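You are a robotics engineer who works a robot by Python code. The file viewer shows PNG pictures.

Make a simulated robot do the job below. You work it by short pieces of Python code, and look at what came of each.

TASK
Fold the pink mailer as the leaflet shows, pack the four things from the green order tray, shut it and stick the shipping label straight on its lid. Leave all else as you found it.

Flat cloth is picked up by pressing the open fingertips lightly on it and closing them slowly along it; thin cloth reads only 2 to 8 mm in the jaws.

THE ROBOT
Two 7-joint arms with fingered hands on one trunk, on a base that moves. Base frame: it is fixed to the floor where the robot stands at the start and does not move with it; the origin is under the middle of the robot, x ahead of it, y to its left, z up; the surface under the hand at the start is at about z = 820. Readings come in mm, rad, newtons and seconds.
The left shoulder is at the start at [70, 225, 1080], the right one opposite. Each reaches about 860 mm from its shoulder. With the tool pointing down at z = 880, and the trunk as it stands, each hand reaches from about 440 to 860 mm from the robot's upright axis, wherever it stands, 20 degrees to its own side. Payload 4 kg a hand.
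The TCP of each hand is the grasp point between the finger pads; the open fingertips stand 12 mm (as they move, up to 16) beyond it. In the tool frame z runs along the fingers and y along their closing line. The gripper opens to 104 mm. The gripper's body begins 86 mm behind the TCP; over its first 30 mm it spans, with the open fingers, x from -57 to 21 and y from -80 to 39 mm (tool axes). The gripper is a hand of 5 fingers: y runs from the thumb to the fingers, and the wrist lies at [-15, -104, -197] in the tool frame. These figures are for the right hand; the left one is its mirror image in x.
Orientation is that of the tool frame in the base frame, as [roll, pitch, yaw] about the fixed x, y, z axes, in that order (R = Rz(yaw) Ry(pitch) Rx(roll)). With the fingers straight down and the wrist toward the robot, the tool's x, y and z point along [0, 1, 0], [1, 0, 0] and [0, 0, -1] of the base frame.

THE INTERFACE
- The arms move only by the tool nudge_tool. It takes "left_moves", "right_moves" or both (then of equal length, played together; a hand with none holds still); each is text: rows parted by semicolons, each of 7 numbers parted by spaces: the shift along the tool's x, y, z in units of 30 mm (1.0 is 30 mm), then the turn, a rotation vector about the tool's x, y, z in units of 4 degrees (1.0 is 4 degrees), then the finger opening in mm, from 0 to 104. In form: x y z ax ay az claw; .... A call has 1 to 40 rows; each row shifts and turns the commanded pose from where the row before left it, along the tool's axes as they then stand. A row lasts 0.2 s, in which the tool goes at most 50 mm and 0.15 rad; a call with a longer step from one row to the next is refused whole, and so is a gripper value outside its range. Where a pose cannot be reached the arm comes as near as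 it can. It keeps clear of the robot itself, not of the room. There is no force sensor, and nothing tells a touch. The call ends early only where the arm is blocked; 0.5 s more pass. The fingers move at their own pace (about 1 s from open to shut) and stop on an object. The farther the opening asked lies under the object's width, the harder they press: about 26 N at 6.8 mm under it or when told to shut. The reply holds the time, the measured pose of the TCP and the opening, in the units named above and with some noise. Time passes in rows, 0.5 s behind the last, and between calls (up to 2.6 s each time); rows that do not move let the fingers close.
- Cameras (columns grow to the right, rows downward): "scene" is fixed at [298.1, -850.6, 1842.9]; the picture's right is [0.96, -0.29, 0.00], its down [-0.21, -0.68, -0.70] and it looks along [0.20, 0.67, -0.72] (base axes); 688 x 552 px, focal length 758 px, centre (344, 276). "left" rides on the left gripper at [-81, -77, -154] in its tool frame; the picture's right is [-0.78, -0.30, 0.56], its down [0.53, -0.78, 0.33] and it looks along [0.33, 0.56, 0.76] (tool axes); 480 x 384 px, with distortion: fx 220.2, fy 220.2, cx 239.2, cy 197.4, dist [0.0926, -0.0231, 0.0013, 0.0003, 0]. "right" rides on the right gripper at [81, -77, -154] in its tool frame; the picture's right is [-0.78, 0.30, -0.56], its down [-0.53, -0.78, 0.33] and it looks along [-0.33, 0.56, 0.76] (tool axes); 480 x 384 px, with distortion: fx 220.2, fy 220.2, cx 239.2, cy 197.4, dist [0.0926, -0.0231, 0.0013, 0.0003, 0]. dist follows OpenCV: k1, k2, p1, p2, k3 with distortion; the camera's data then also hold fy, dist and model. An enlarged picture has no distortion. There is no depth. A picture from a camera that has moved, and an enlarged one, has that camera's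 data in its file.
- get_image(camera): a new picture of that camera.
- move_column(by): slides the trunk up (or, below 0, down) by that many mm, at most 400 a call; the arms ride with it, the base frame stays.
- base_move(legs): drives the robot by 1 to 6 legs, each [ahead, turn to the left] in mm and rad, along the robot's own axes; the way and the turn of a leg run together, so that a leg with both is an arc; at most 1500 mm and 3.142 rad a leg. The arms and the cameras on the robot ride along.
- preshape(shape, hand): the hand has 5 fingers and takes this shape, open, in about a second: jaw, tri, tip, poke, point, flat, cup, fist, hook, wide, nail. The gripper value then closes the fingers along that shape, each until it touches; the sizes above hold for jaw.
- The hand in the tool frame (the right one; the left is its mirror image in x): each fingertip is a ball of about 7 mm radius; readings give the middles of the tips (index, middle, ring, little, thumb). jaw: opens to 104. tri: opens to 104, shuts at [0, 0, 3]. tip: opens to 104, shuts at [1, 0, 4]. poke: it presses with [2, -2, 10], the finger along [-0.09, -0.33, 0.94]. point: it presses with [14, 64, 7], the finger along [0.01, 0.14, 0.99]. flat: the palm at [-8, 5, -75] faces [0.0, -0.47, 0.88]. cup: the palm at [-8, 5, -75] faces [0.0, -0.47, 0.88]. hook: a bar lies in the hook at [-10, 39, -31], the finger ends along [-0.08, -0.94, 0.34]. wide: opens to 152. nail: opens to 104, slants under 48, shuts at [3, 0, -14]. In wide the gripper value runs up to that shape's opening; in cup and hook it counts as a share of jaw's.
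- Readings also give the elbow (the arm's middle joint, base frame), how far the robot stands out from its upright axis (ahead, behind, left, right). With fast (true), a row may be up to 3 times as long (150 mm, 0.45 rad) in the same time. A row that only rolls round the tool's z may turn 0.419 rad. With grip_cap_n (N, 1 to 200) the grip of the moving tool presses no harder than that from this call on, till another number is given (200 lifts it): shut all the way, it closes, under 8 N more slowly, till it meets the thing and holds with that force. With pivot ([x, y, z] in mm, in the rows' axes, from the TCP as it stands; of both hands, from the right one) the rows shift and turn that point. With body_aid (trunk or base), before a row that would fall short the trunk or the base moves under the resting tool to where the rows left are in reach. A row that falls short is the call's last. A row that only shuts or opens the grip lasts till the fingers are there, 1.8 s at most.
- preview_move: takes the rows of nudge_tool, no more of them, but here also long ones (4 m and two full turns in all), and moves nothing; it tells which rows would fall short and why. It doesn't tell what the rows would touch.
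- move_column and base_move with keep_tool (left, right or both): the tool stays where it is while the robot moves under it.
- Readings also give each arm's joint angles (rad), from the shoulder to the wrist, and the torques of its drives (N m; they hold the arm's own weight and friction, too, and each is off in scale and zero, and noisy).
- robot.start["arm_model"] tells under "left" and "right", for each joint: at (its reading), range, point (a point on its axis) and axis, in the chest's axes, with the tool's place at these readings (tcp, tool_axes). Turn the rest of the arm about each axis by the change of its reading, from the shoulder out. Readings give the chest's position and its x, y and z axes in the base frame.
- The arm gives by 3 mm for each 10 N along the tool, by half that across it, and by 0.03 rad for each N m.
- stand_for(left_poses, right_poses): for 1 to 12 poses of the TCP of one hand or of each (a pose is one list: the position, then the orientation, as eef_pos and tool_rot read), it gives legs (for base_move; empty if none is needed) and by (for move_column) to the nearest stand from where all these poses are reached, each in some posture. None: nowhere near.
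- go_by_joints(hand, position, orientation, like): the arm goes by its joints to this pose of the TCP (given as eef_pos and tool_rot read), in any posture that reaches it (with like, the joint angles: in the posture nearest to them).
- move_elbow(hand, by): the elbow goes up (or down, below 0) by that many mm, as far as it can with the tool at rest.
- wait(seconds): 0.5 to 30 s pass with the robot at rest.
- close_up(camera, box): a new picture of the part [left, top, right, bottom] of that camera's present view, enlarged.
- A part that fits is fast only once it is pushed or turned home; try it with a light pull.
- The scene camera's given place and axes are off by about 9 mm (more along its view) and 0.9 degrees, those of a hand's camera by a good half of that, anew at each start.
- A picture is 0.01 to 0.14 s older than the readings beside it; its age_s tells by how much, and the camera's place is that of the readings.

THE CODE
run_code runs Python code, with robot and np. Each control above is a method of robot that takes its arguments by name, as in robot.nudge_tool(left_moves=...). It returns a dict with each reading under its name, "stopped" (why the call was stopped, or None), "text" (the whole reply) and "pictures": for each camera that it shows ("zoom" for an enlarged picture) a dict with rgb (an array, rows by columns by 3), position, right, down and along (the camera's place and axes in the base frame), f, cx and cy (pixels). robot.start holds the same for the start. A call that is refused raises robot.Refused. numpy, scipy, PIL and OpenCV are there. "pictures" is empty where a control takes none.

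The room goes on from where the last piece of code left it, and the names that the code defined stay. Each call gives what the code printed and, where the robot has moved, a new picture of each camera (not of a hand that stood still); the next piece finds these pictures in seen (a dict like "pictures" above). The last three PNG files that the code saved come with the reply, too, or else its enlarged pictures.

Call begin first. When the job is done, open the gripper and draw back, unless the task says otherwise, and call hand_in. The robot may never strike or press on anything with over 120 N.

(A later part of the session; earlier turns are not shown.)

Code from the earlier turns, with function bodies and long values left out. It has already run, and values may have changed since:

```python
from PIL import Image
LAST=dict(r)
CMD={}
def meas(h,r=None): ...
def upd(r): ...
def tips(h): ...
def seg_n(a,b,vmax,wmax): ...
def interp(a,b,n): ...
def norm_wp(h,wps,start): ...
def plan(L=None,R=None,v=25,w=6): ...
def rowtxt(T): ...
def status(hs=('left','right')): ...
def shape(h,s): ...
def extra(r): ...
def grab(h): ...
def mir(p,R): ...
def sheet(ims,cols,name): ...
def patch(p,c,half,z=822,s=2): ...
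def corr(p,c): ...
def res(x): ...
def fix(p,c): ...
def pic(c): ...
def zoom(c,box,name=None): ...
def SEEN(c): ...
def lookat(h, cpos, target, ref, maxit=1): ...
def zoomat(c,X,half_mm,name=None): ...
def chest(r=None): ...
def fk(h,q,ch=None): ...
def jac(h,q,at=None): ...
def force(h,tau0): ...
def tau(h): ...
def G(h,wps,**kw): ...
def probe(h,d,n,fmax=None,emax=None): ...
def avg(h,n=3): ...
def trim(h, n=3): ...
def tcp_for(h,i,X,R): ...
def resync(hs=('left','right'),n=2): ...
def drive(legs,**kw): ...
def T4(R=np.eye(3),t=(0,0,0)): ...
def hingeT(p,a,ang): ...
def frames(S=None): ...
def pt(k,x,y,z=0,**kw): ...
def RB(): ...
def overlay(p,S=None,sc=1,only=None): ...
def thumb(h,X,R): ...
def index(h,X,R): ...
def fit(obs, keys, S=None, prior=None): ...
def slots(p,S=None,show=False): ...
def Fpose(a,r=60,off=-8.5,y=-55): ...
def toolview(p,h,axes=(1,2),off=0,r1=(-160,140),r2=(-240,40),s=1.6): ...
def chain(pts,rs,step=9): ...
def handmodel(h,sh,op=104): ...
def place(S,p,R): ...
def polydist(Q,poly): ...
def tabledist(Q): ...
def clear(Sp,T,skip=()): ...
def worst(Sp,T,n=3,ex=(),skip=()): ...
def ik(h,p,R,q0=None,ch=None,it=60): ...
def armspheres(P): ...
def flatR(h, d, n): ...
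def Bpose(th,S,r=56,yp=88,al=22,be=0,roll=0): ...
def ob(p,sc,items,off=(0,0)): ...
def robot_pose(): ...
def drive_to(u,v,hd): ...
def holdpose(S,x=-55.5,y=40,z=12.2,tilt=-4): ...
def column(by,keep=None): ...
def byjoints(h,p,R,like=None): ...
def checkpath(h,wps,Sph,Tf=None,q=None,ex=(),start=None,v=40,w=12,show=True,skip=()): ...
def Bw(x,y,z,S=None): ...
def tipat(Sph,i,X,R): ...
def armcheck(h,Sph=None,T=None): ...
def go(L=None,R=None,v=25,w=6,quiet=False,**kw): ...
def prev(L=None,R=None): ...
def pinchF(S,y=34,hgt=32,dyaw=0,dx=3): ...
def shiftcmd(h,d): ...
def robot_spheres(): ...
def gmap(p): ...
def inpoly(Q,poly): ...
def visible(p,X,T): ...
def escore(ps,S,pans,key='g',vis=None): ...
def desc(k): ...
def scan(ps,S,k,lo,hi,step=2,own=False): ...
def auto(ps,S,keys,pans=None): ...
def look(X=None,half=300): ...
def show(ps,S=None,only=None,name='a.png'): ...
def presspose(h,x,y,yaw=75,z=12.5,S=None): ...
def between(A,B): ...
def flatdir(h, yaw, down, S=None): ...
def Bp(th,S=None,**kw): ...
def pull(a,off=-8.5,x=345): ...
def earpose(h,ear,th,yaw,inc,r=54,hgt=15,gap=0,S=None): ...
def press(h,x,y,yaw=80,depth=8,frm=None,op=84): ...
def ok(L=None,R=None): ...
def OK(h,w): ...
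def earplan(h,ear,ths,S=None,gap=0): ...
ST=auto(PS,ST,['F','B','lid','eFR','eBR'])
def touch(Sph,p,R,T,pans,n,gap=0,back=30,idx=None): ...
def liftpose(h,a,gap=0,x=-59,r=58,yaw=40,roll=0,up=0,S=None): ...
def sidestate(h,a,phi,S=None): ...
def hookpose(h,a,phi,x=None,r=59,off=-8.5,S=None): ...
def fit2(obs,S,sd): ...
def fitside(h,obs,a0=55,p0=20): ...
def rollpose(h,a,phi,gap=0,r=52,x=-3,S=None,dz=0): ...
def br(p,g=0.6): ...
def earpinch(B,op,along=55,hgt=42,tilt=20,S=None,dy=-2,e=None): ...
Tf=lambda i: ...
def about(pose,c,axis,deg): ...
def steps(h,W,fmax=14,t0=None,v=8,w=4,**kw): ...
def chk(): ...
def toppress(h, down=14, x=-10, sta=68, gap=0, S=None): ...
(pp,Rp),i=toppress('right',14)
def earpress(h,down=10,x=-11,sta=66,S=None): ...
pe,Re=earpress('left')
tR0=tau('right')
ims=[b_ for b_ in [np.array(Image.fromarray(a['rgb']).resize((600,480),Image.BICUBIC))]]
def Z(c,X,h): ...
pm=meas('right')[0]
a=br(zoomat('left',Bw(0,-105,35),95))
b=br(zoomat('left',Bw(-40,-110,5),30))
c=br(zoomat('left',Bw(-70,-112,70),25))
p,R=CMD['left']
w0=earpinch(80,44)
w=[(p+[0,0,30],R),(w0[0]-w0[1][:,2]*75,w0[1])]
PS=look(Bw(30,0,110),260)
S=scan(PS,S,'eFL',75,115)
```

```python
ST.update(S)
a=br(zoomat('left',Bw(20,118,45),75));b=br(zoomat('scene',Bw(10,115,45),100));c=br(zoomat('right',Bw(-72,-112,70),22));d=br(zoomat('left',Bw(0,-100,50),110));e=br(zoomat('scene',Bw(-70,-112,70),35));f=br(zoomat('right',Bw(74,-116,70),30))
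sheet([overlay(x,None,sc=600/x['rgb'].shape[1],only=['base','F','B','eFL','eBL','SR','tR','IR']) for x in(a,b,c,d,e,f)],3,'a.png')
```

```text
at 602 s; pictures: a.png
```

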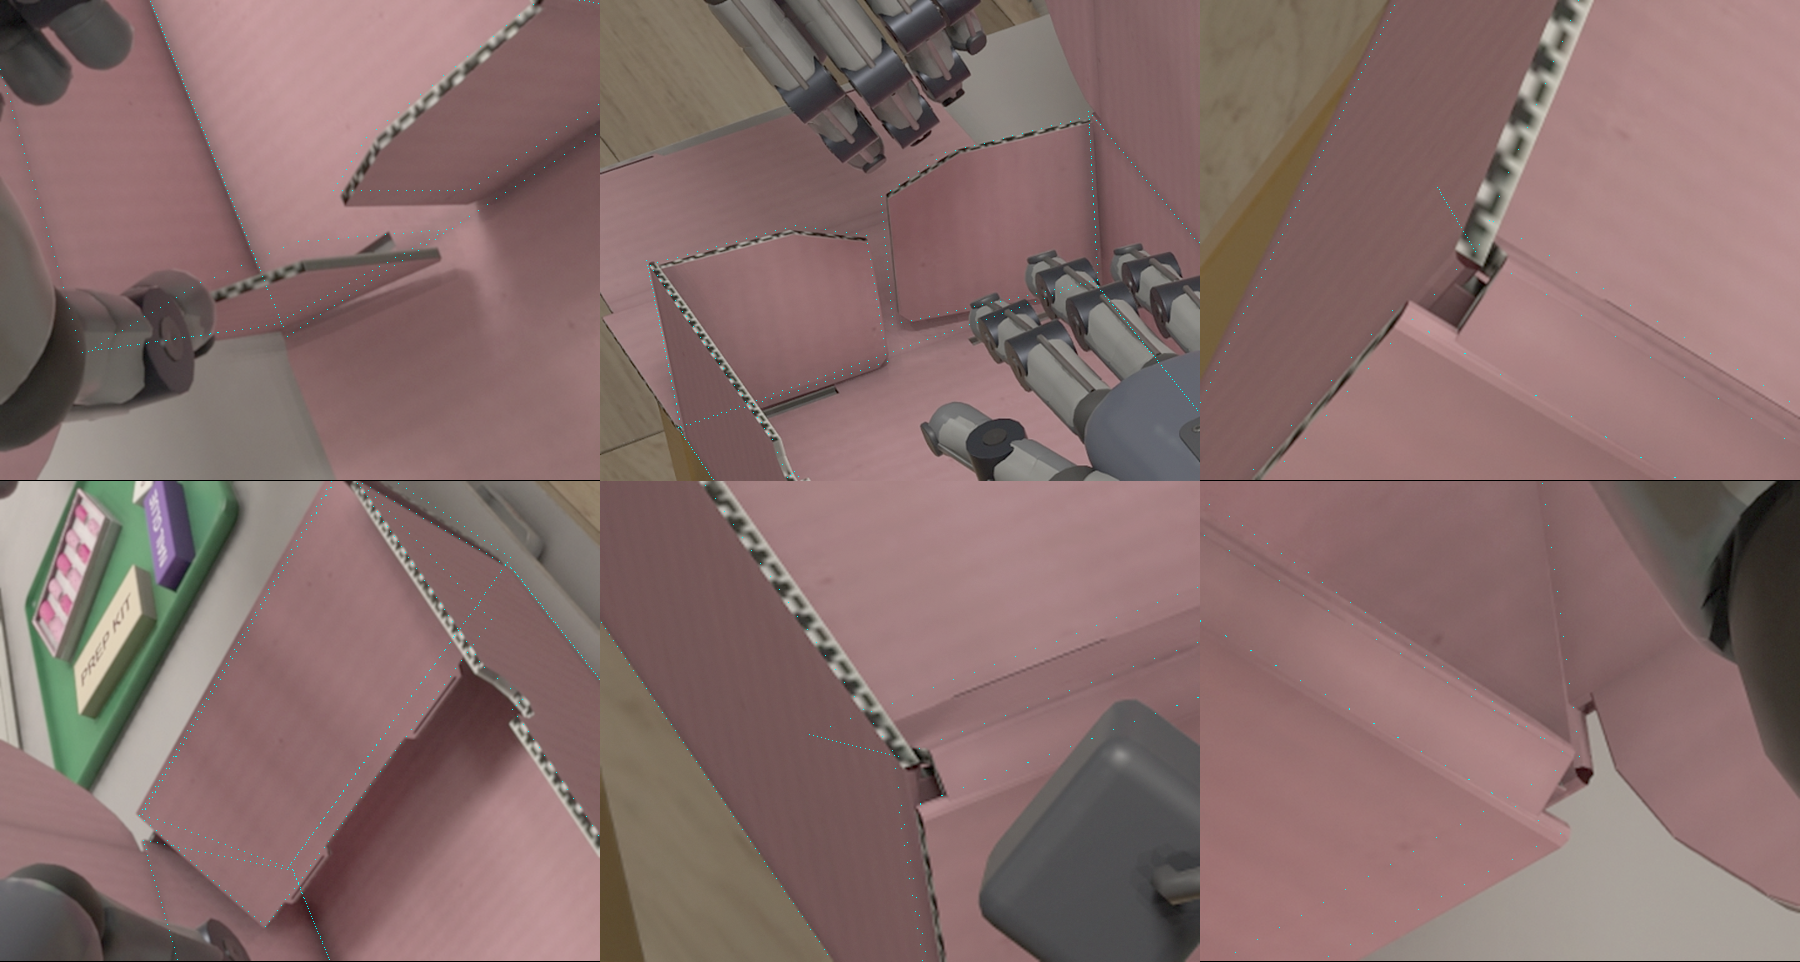

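```python
ST.update(eBL=81,eFL=91,F=90.5,u=429.5,v=46.5)
w0=earpinch(85,44,e=82);w0=(w0[0]+[2.5,0,0],)+w0[1:]
w=[(w0[0]-w0[1][:,2]*45,w0[1],44),w0];ok(L=w);go(L=w,v=12,quiet=True)
go(L=[(CMD['left'][0],CMD['left'][1],0)],grip_cap_n=26,quiet=True)
P0=CMD['left'];cB=Bw(76,0,0);aB=RB()@[0,-1,0];tL0=tau('left')
w=[about(P0,cB,aB,d) for d in(3,5.5)];w=[(p-[0,3*i,i*1.5],R) for i,(p,R) in enumerate(w,1)]
steps('left',w,t0=tL0,v=5,w=3)
PS=look(Bw(30,0,110),260);S=auto(PS,dict(ST,B=90,eBL=88),['u','v','yaw','B','SR']);ST.update(S);show(PS,S)
(pp,Rp),i=toppress('right',12,sta=66)
w=[(pp+[0,0,40],Rp),(pp+[0,0,6],Rp)];ok(R=w+[(pp-[0,0,40],Rp)]);go(R=w,v=15)
```

```text
0 err [-2.7 -0.9 -1.5] F [1.1 0.7 0.9] open 0.1 /0
1 err [-1.7 -0.3 -0.6] F [3.3 0.8 3.5] open 0.1 /0
{'u': 434.4, 'v': 54.9, 'yaw': 2.9, 'B': 90.9, 'SR': 86.7}
right pos [ 423.6 -104.2  844.5] err [ 1.   1.8 -0.7] ang 0.3 open 95.7 flat q [ 0.8   0.74 -0.94  1.34  2.12 -1.19 -1.44]
at 610 s; pictures: scene, right, left, a.png
```

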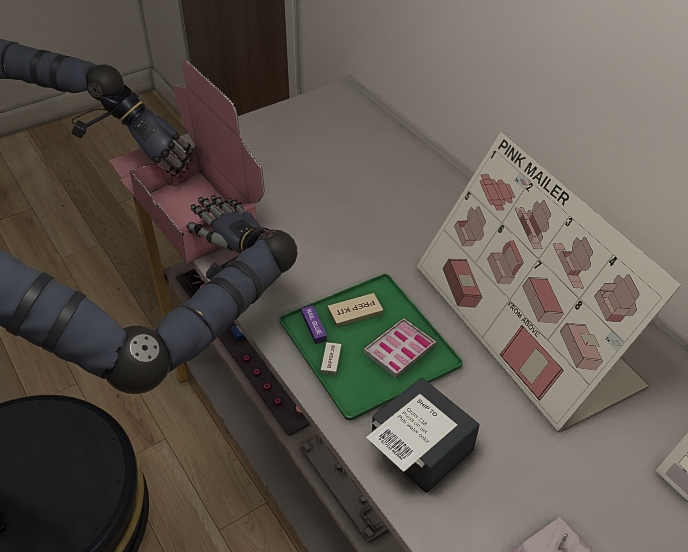

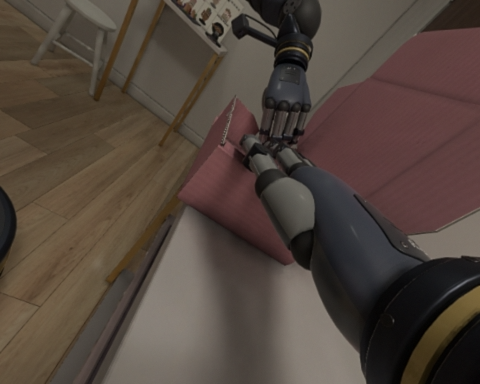

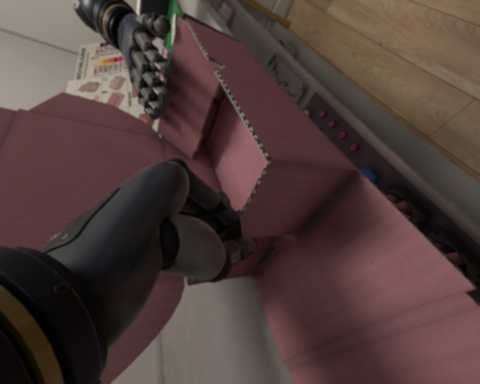

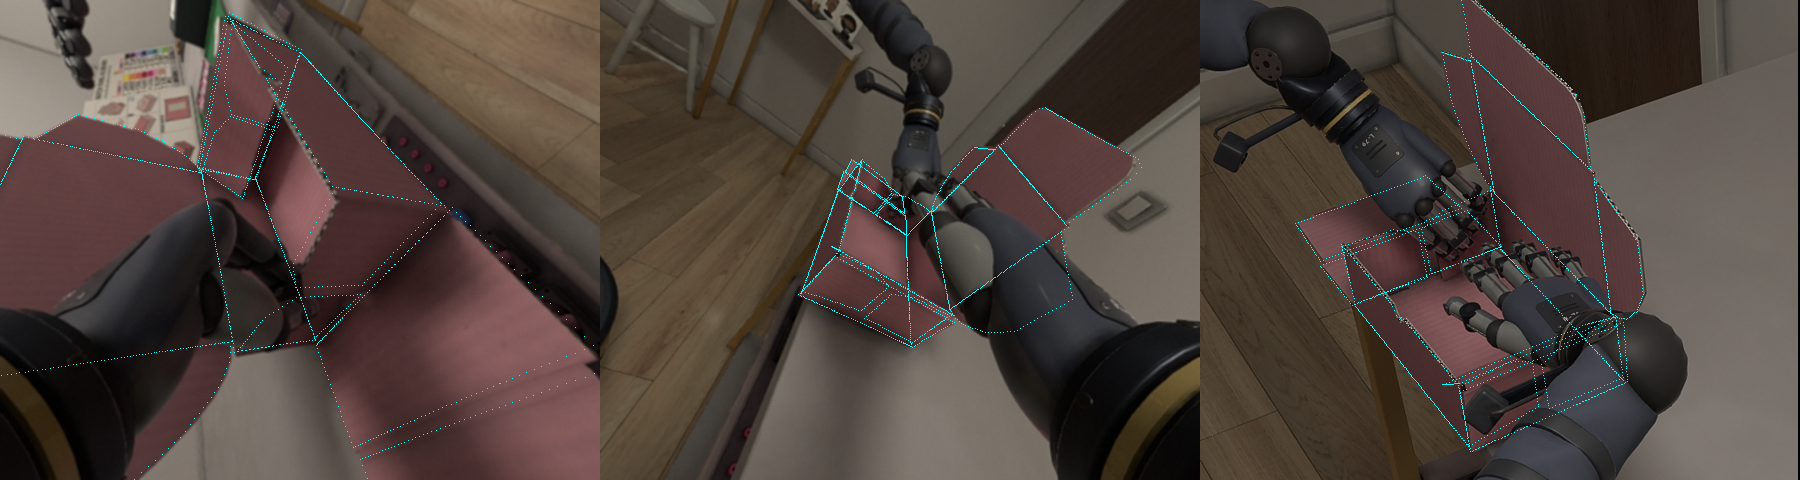

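```python
tR0=tau('right');ims=[]
for d,dy in((-3,0),(-9,3),(-16,5),(-23,6),(-30,6),(-36,6)):
    G('right',[(pp+[0,dy,d],Rp)],v=5,quiet=True);f=force('right',tR0);print(d,(meas('right')[0]-pp).round(1),f.round(1),tips('right')[:,2].round(1))
    ims.append(Z('left',Bw(45,-105,35),65))
    if f[2]>42: break
sheet(ims,3,'a.png')
sheet([Z('right',Bw(-60,-115,65),30),Z('scene',Bw(-10,-115,65),80)],2,'b.png')
```

```text
-3 [ 0.8  1.8 -0.6] [-0.1 -0.9  2.5] [903.1 903.  902.7 902.7 907.5]
-9 [ 1.5  4.8 -3.8] [-1.  -1.4  8.5] [901.1 901.2 900.7 900.1 906.2]
-16 [ 0.3  7.3 -6.3] [-2.2 -1.7 16.5] [899.6 899.6 898.9 899.2 904.6]
-23 [ 1.   8.9 -8.1] [-0.4  1.1 23.8] [898.8 898.9 898.  897.9 903.9]
-30 [ 0.9 12.2 -9.3] [-0.7  5.4 33.1] [897.7 898.3 897.8 899.8 902. ]
-36 [  1.2  13.  -13.4] [-3.2  3.9 36.4] [894.1 894.5 893.7 897.2 901.7]
at 616 s; pictures: scene, right, a.png, b.png
```

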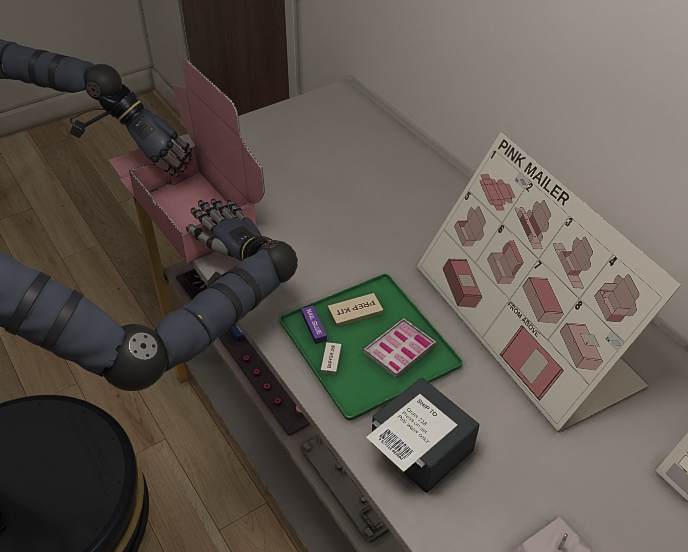

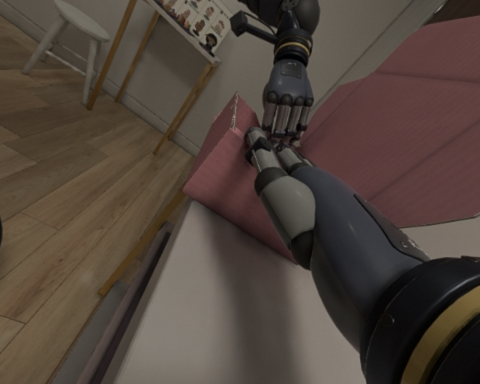

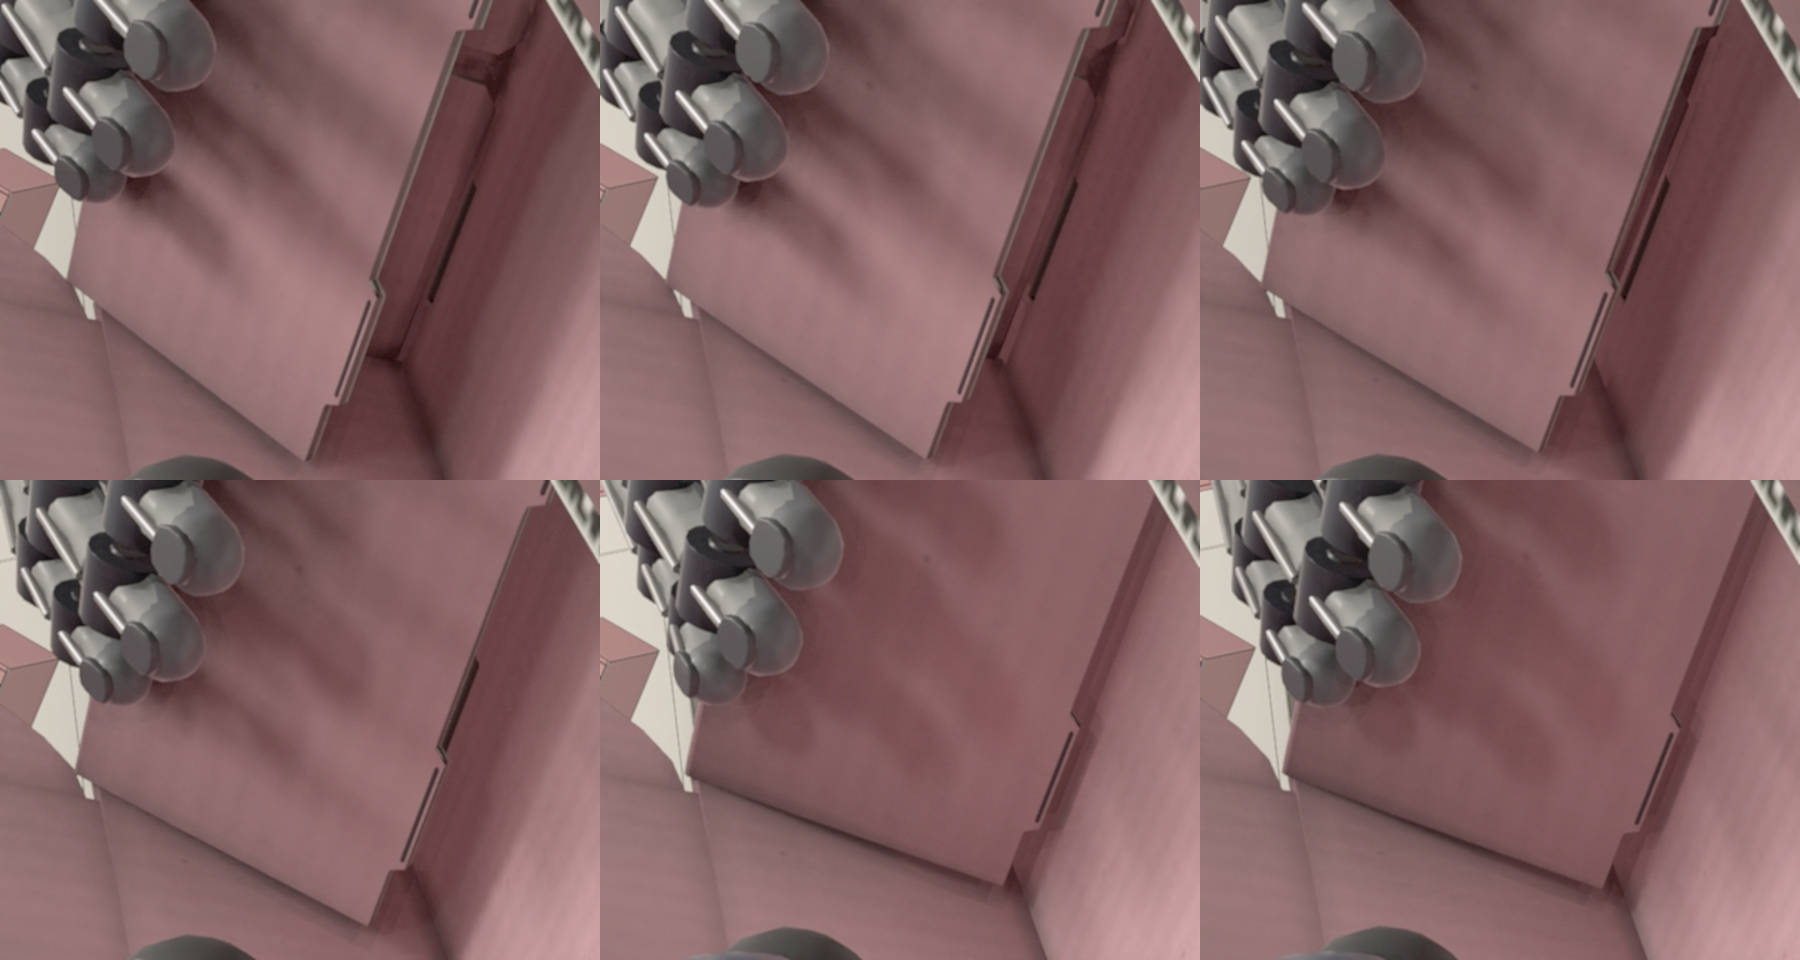

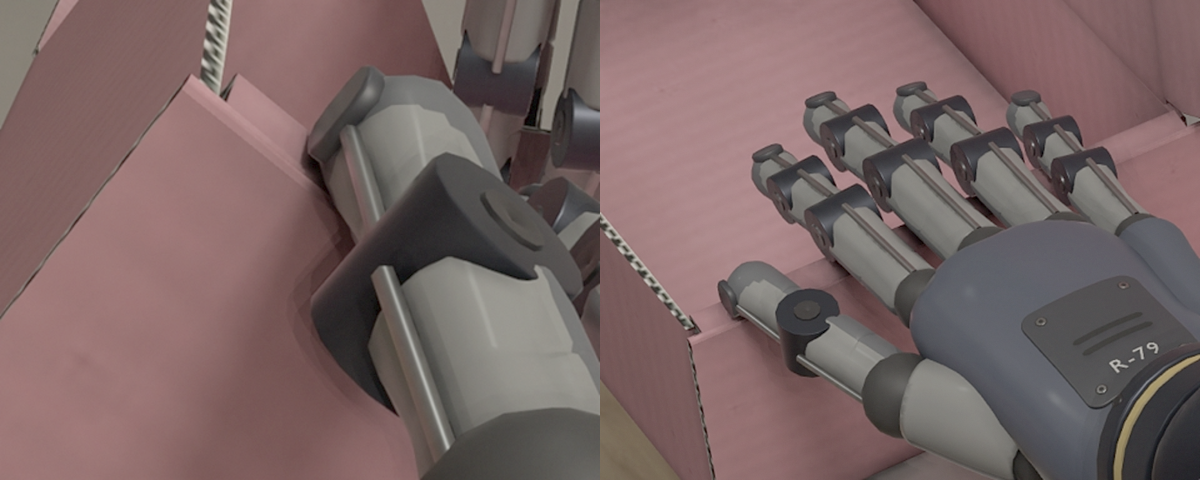

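```python
go(R=[(pp+[0,6,-5],Rp),(pp+[0,6,15],Rp),(pp+[0,20,120],Rp)],v=12,quiet=True)
ims=[Z('left',Bw(45,-105,35),65)]
shape('right','jaw')
PS=look(Bw(30,0,110),260);S=auto(PS,dict(ST,SR=90,tR=78,IR=72),['u','v','yaw','SR','IR']);ST.update(S);show(PS,S)
p1,R1,o1=rollpose('right',90,150)
w=[(p1+[0,0,110],R1,56),(p1+[0,0,40],R1,56),(p1+[0,0,0],R1,54)]
checkpath('right',w,lambda o:handmodel('right','jaw',o));ok(R=w)
ims.append(Z('left',Bw(45,-105,35),65));sheet(ims,2,'b.png')
```

```text
right jaw 98.9 [[6.1, 57.4, 3.2], [-11.1, 61.5, 4.3], [-28.6, 63.3, -1.2], [-45.5, 61.0, -22.1], [9.1, -52.7, 3.9]] []
{'u': 434.7, 'v': 53.4, 'yaw': 2.5, 'SR': 85.5, 'IR': 75.8}
0 q [ 1.26  0.68 -1.18  1.59  1.84 -1.25 -0.81] err 0.0 marg 0.76 (28.9, 'tuck', 22) (132.1, 'tuck', 20)
1 q [ 1.15  0.68 -1.23  1.55  1.79 -1.15 -0.9 ] err 0.0 marg 0.81 (5.7, 'SR', 4) (95.5, 'dR', 20)
2 q [ 1.1   0.66 -1.26  1.51  1.77 -1.09 -0.96] err 0.0 marg 0.91 (5.6, 'SR', 55) (80.0, 'dR', 20)
at 620 s; pictures: scene, right, a.png, b.png
```

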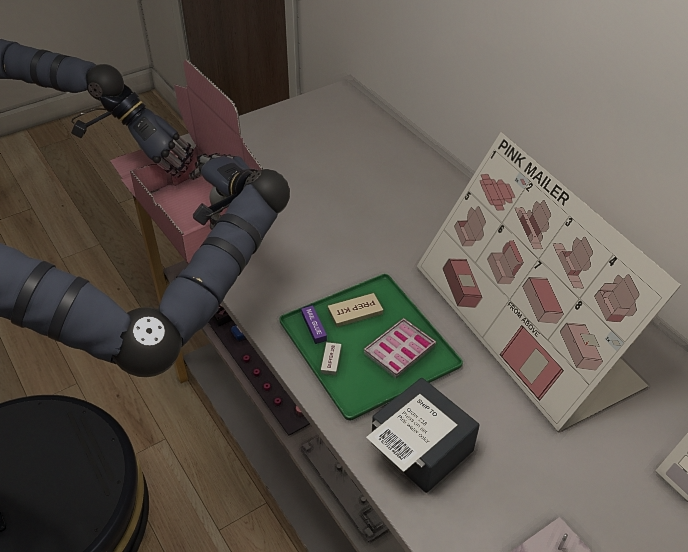

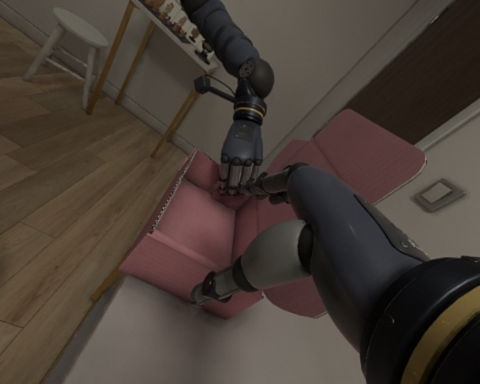

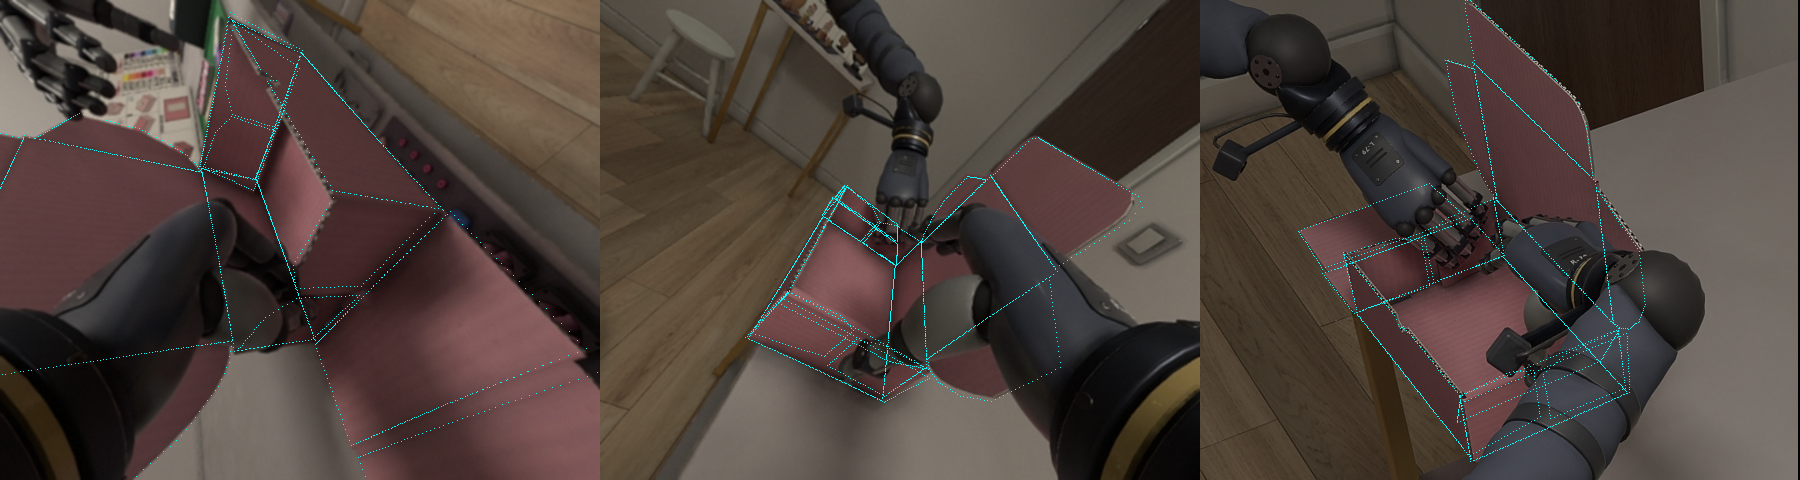

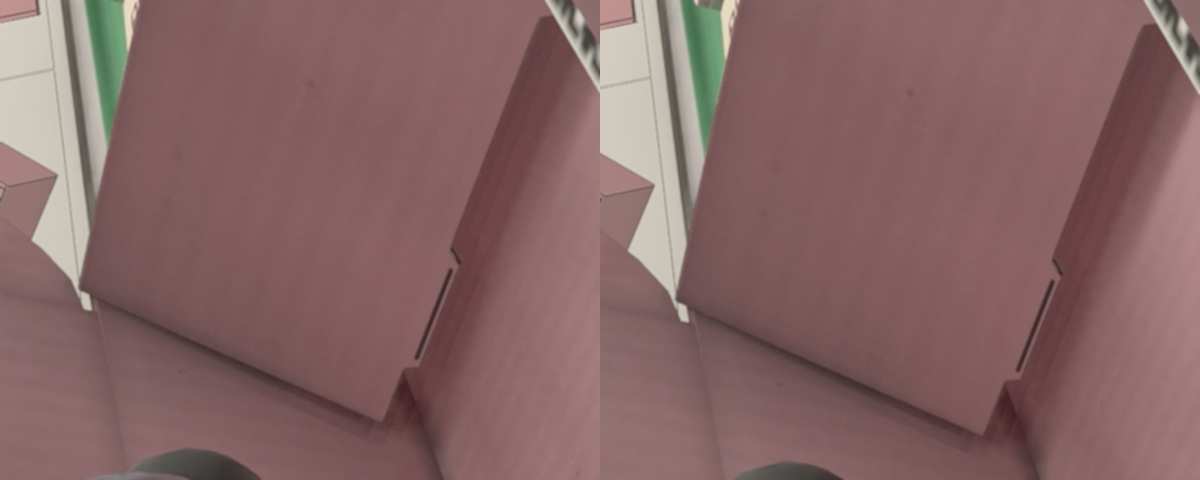

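```python
go(R=w,v=15,quiet=True,grip_cap_n=26);tR0=tau('right');ims=[]
for a_,p_ in((90,158),(90,166),(90,173),(90,180)):
    x=rollpose('right',a_,p_)
    G('right',[x],v=8,quiet=True);print(force('right',tR0).round(1),LAST['right_opening'],round(x[2]));ims.append(Z('left',Bw(40,-108,8),40))
go(R=[(CMD['right'][0],CMD['right'][1],0)]);ims.append(Z('left',Bw(40,-108,8),40));ims.append(Z('right',Bw(-70,-115,65),30))
sheet(ims,3,'b.png')
```

```text
[-0.7 -1.1 -0.2] 34.4 28
[-0.7 -1.   0.2] 16.0 22
[-1.1 -1.   1. ] 14.1 16
[-0.2  0.7  0.5] 11.3 10
right pos [427.1 -63.1 844.5] err [ 1.3  0.4 -1.1] ang 0.5 open 8.1 jaw q [ 1.06  0.65 -1.21  1.5   1.68 -1.15 -0.95]
at 627 s; pictures: scene, right, b.png
```

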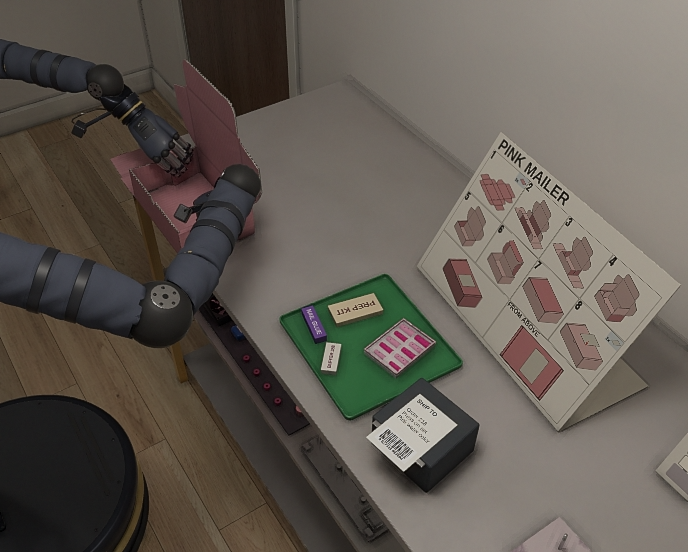

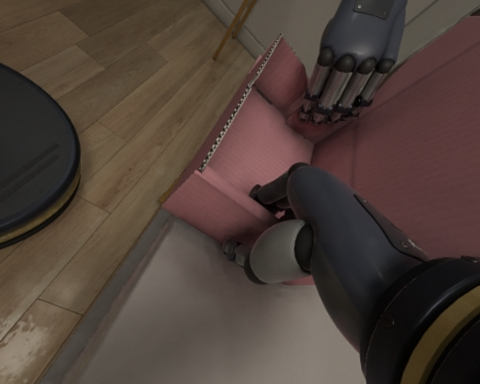

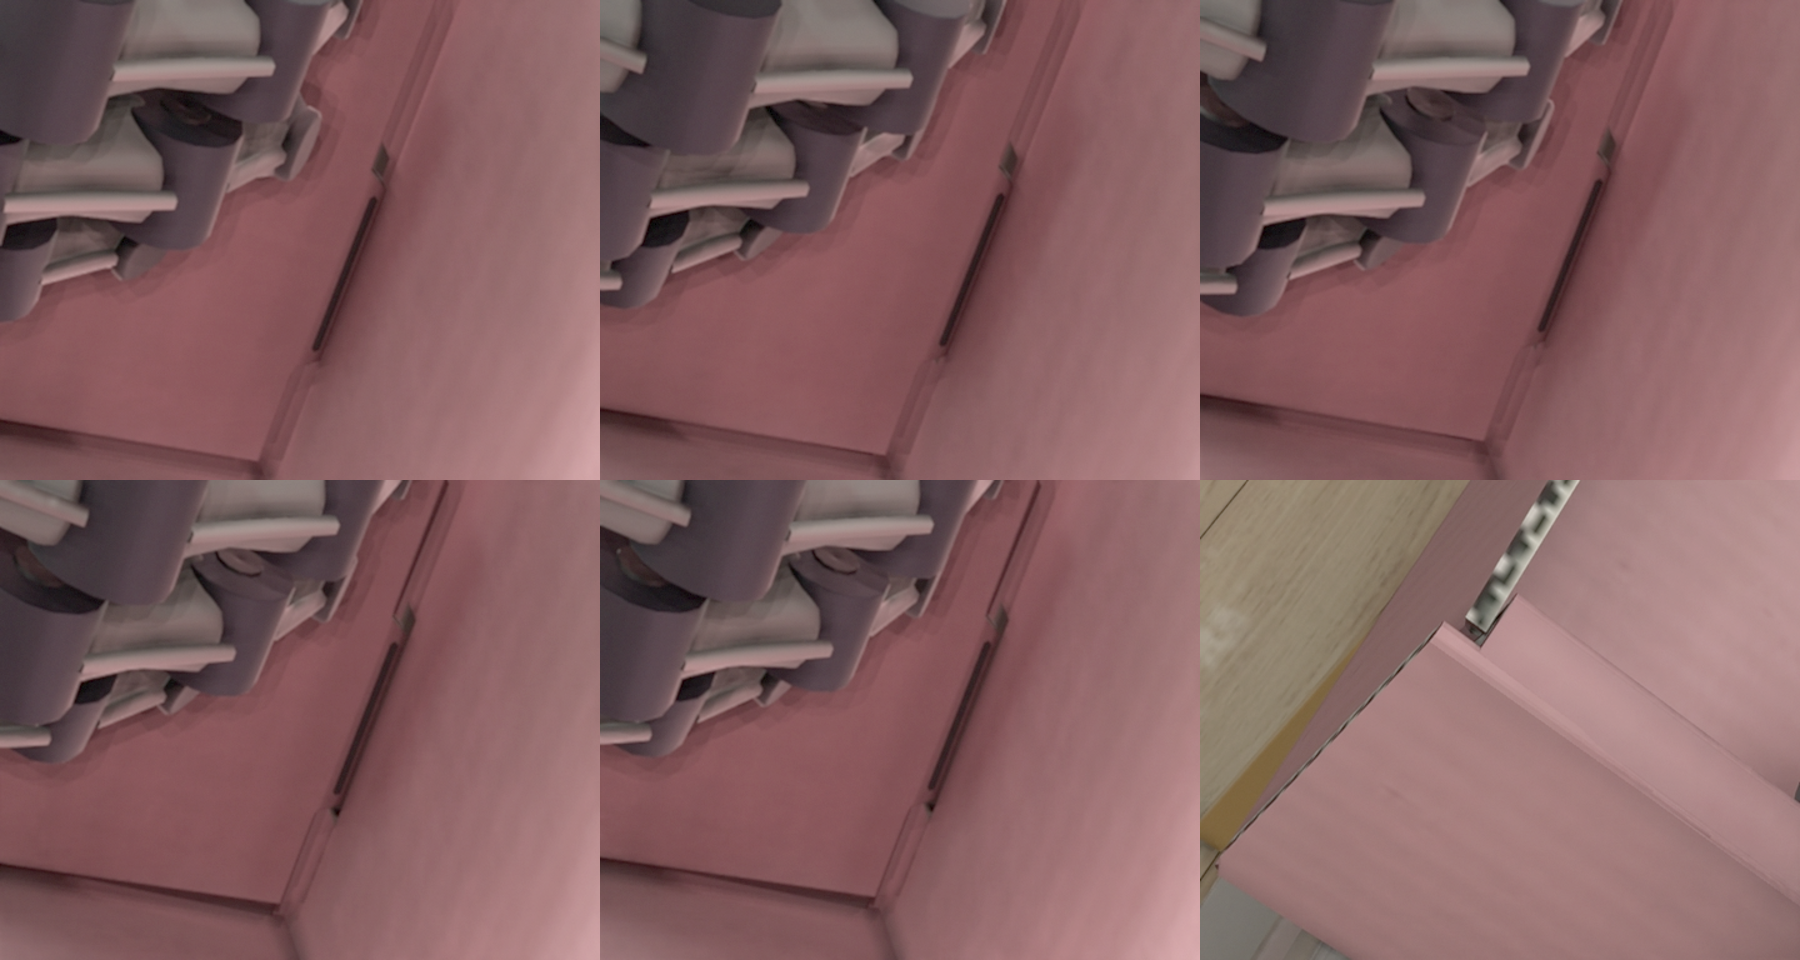

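```python
p,R=CMD['right'];ims=[]
steps('right',[(p+[0,0,-d],R,0) for d in(5,10)],t0=tR0,fmax=30,v=4);ims.append(Z('left',Bw(40,-108,8),40))
pm=meas('right')[0]
go(R=[(np.r_[CMD['right'][0][:2],pm[2]+1],R,0)],v=5,quiet=True)
go(R=[(CMD['right'][0],R,56)]);ims.append(Z('left',Bw(40,-108,8),40))
robot.wait(seconds=1);ims.append(Z('left',Bw(45,-105,35),65))
sheet(ims,3,'b.png')
```

```text
0 err [1.1 0.8 3.1] F [-2.8 -3.3  8.2] open 7.7 /0
1 err [1.3 0.8 7.6] F [-4.5 -3.7 14.4] open 7.9 /0
right pos [427.4 -62.7 843.4] err [ 1.6  0.8 -0.8] ang 0.3 open 54.7 jaw q [ 1.07  0.65 -1.23  1.49  1.69 -1.14 -0.95]
at 631 s; pictures: scene, right, b.png
```

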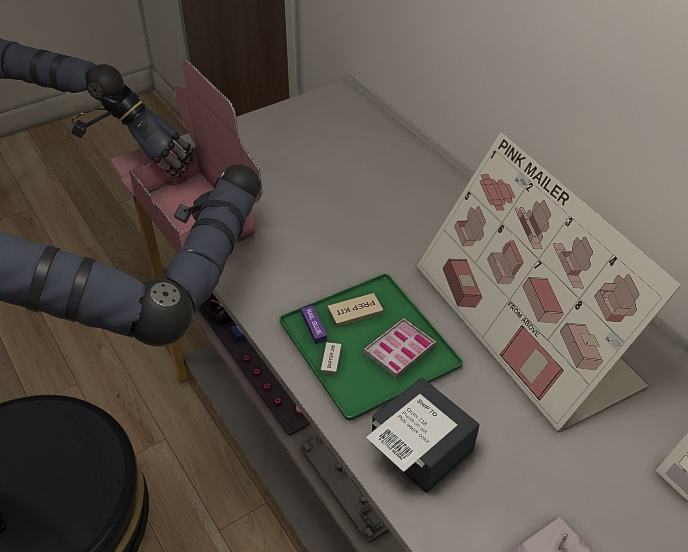

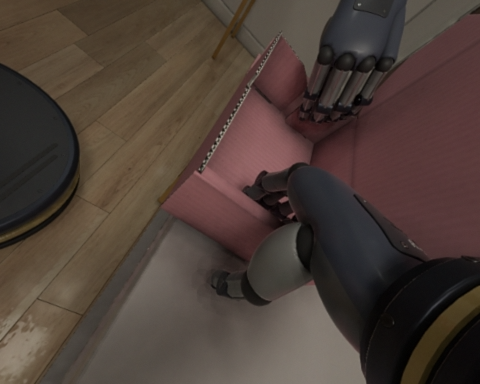

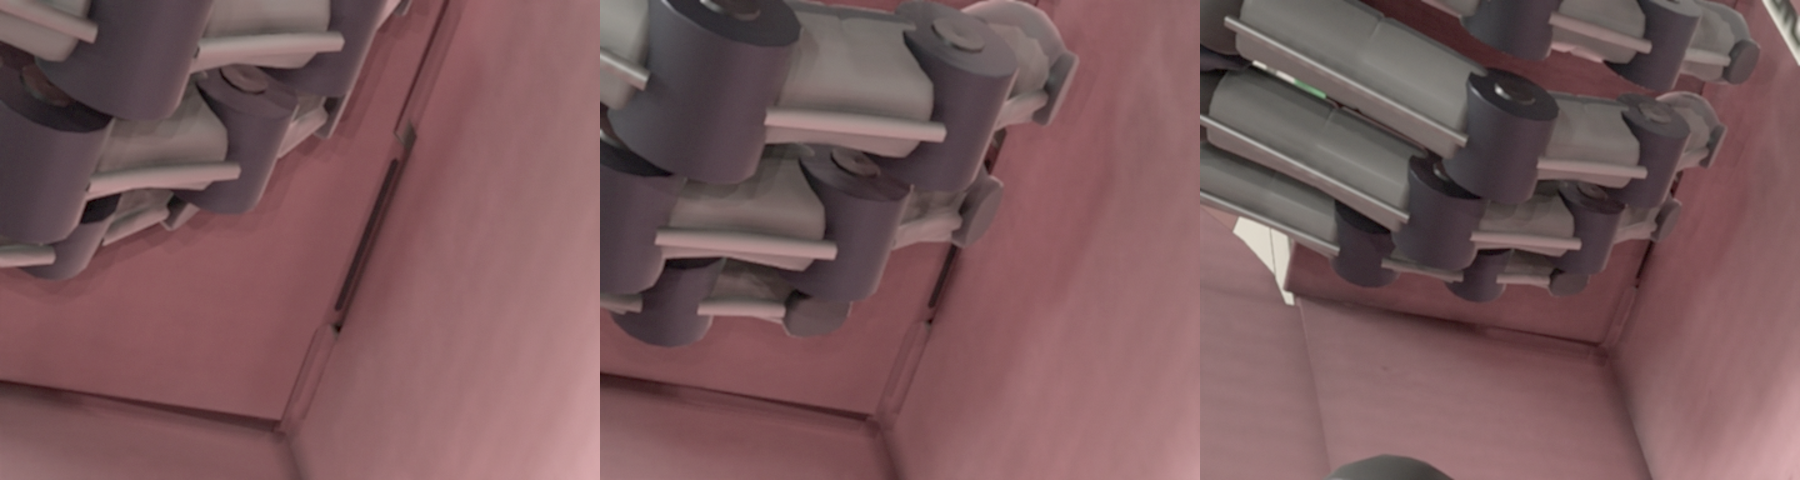

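```python
ST.update(SR=90,tR=84,IR=96)
go(R=[(CMD['right'][0],CMD['right'][1],0)],quiet=True)
dv=np.array([-13,0,0.])
go(L=[(CMD['left'][0]+dv+[0,0,1],)],R=[(CMD['right'][0]+dv,)],v=5)
ST['u']-=13
p,R=CMD['right'];go(R=[(p,R,50)],quiet=True)
(pp,Rp),i=toppress('right',20,sta=66)
w=[(p+[0,0,85],R),(pp+[0,10,110],Rp)];ok(R=w);go(R=w,v=20,quiet=True);shape('right','flat')
PS=look(Bw(30,0,110),260);S=auto(PS,ST,['u','v','yaw','B','F']);ST.update(S);S=scan(PS,S,'eBL',75,110);S=scan(PS,S,'eFL',75,115);show(PS,S)
ims=[Z('left',Bw(40,-108,8),40)]
(pp,Rp),i=toppress('right',20,sta=66)
w=[(pp+[0,0,40],Rp),(pp+[0,0,6],Rp)];ok(R=w+[(pp-[0,0,40],Rp)]);go(R=w,v=15,quiet=True)
steps('right',[(pp+[0,0,d],Rp) for d in(-6,-14,-22,-28,-33)],fmax=33,v=6)
ims.append(Z('left',Bw(40,-108,8),40))
go(R=[(pp+[0,0,10],Rp),(pp+[0,20,120],Rp)],v=12,quiet=True);ims.append(Z('left',Bw(40,-108,8),40));sheet(ims,3,'b.png')
```

```text
left pos [438.3 161.5 859.8] err [-2.4 -0.5 -1.6] ang 0.6 open 0.1 jaw q [ 1.    0.88 -1.27  1.86  1.28 -0.74 -0.86]
right pos [414.3 -61.5 843.1] err [ 1.6  2.  -1.1] ang 0.6 open 3.4 jaw q [ 1.06  0.67 -1.24  1.55  1.68 -1.13 -0.92]
right flat 95.9 [[11.8, 94.2, -21.6], [-10.7, 99.9, -12.9], [-31.8, 94.2, -20.5], [-54.5, 72.8, -32.1], [44.4, 54.4, -46.7]] []
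{'u': 419.7, 'v': 53.4, 'yaw': 1.3, 'B': 91.0, 'F': 91.9}
eBL -> 101.0 score 1.06 next 0.99 n 40
eFL -> 91.0 score 1.22 next 1.00 n 111
0 err [1.8 2.8 1.7] F [-1.3 -0.3  4.8] open 95.9 /104
1 err [0.8 3.2 6.2] F [-1.3  0.7 13.2] open 95.9 /104
2 err [ 1.3  4.3 14.2] F [-0.7  1.5 22.3] open 95.9 /104
3 err [ 1.4  5.5 19.8] F [-2.7  2.3 31.6] open 95.9 /104
4 err [ 1.2  4.  22. ] F [-0.6  2.  34.8] open 95.9 /104
force limit
at 649 s; pictures: scene, right, left, a.png, b.png
```

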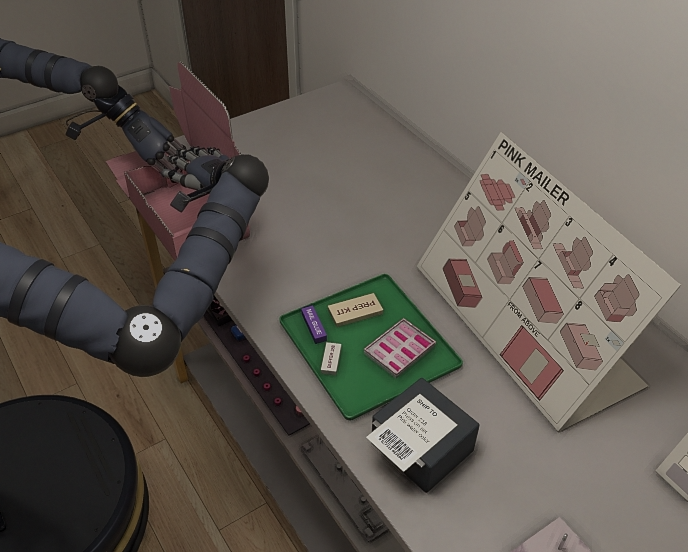

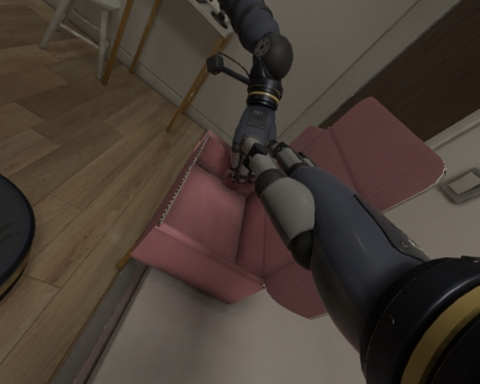

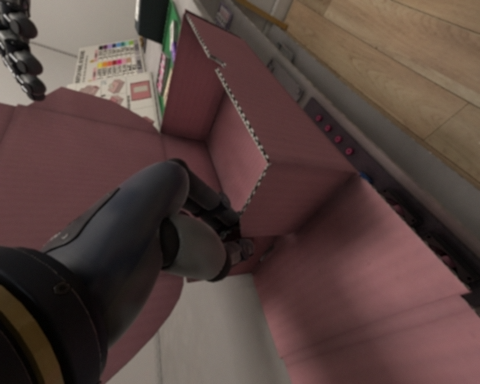

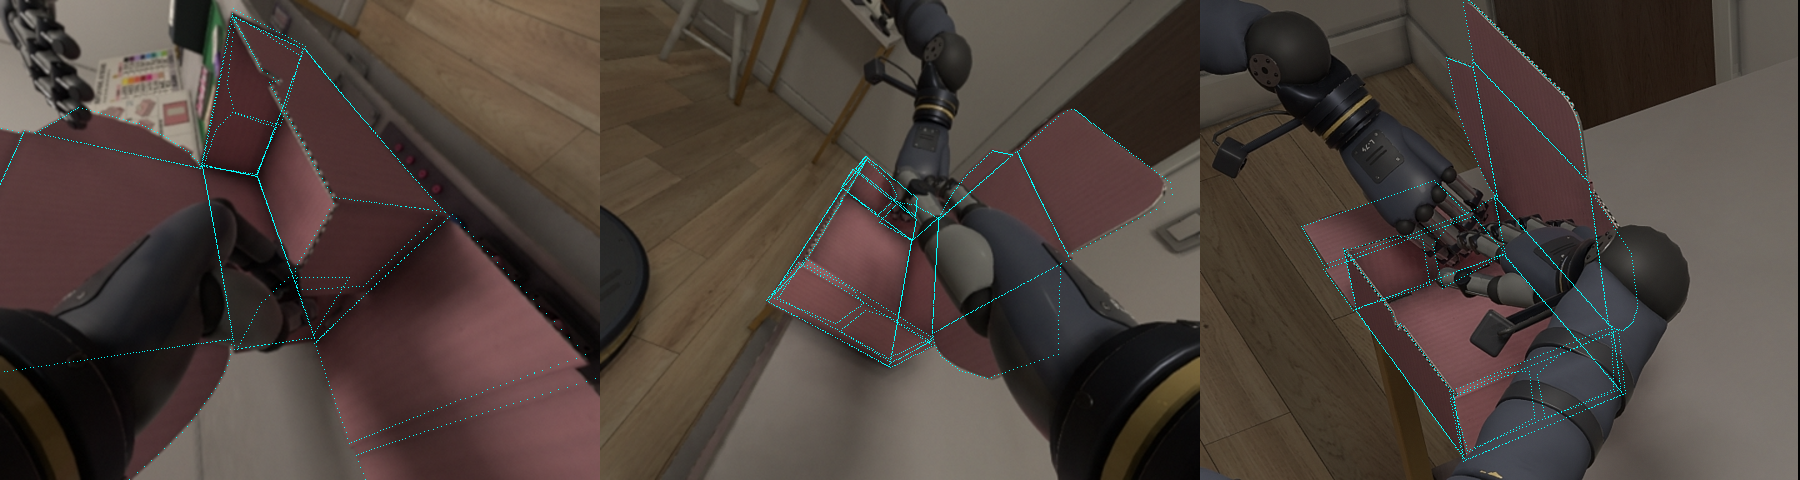

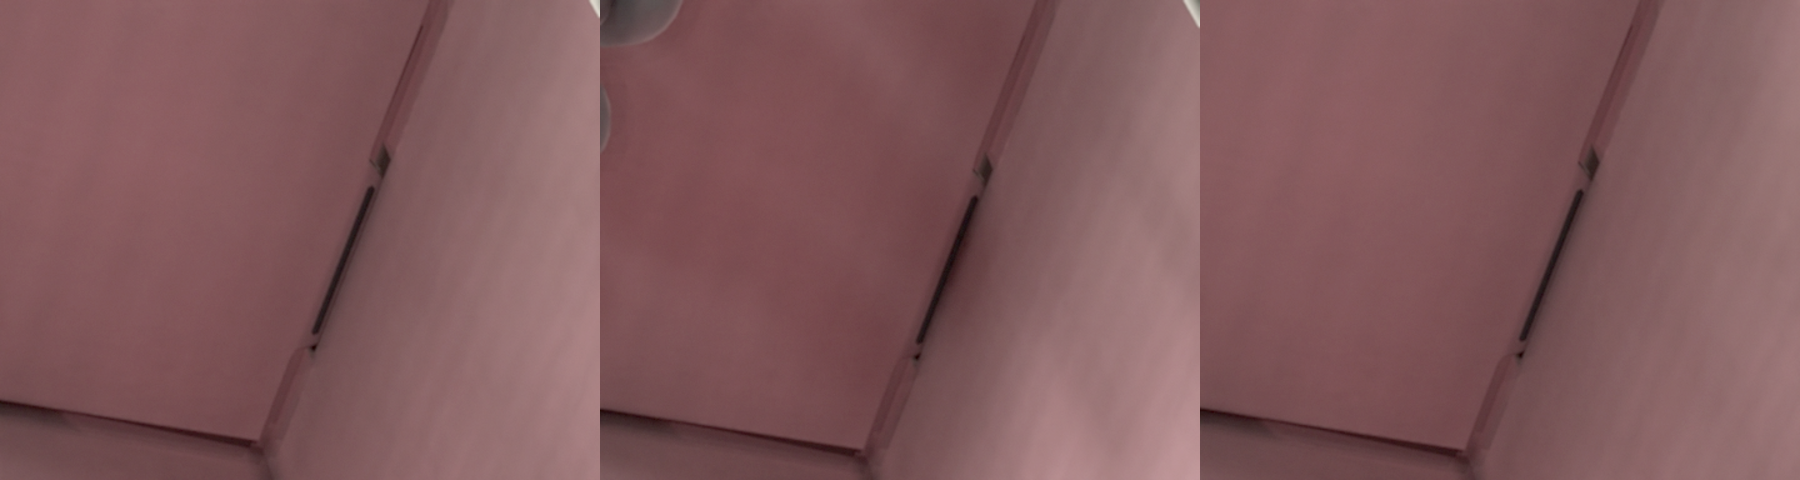

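```python
shape('right','jaw');ST.update(tR=88,IR=92)
ph,Rh=presspose('right',-5,-25,80)
w=[(ph+[0,0,110],Rh,84),(ph+[0,0,10],),(ph+[0,0,-8],)];ok(R=w);checkpath('right',w[:2],lambda o:handmodel('right','jaw',o))
press('right',-5,-25)
print(np.round(tips('left'),1));print((RB().T@(np.array(tips('left'))-Bw(0,0,0)).T).T.round(1))
sheet([Z('scene',Bw(10,115,45),100),Z('left',Bw(10,118,35),75),Z('right',Bw(0,115,40),90)],3,'b.png')
```

```text
right jaw 99.9 [[5.6, 60.4, 2.3], [-10.8, 61.0, 4.3], [-28.5, 65.0, -1.7], [-43.8, 60.3, -21.3], [7.3, -52.9, 4.9]] []
0 q [ 1.28  0.54 -1.29  1.68  1.56 -1.1  -0.37] err 0.0 marg 0.80 (18.5, 'lid', 22) (73.4, 'tuck', 20)
1 q [ 1.11  0.52 -1.34  1.59  1.46 -0.96 -0.48] err 0.0 marg 0.85 (10.8, 'base', 4) (58.1, 'dR', 20)
right pos [416.1  31.8 833.9] err [0.8 3.4 7.8] ang 0.4 open 83.4 jaw q [ 1.08  0.5  -1.33  1.56  1.44 -0.96 -0.5 ]
[[435.2 156.5 854. ]
 [449.5 158.  862.3]
 [461.1 161.1 873.9]
 [469.2 155.5 891.6]
 [439.7 169.  857.2]]
[[ 17.9 102.7  32.4]
 [ 32.2 103.8  40.7]
 [ 43.8 106.7  52.3]
 [ 51.8 100.9  70. ]
 [ 22.6 115.1  35.6]]
at 655 s; pictures: scene, right, b.png
```

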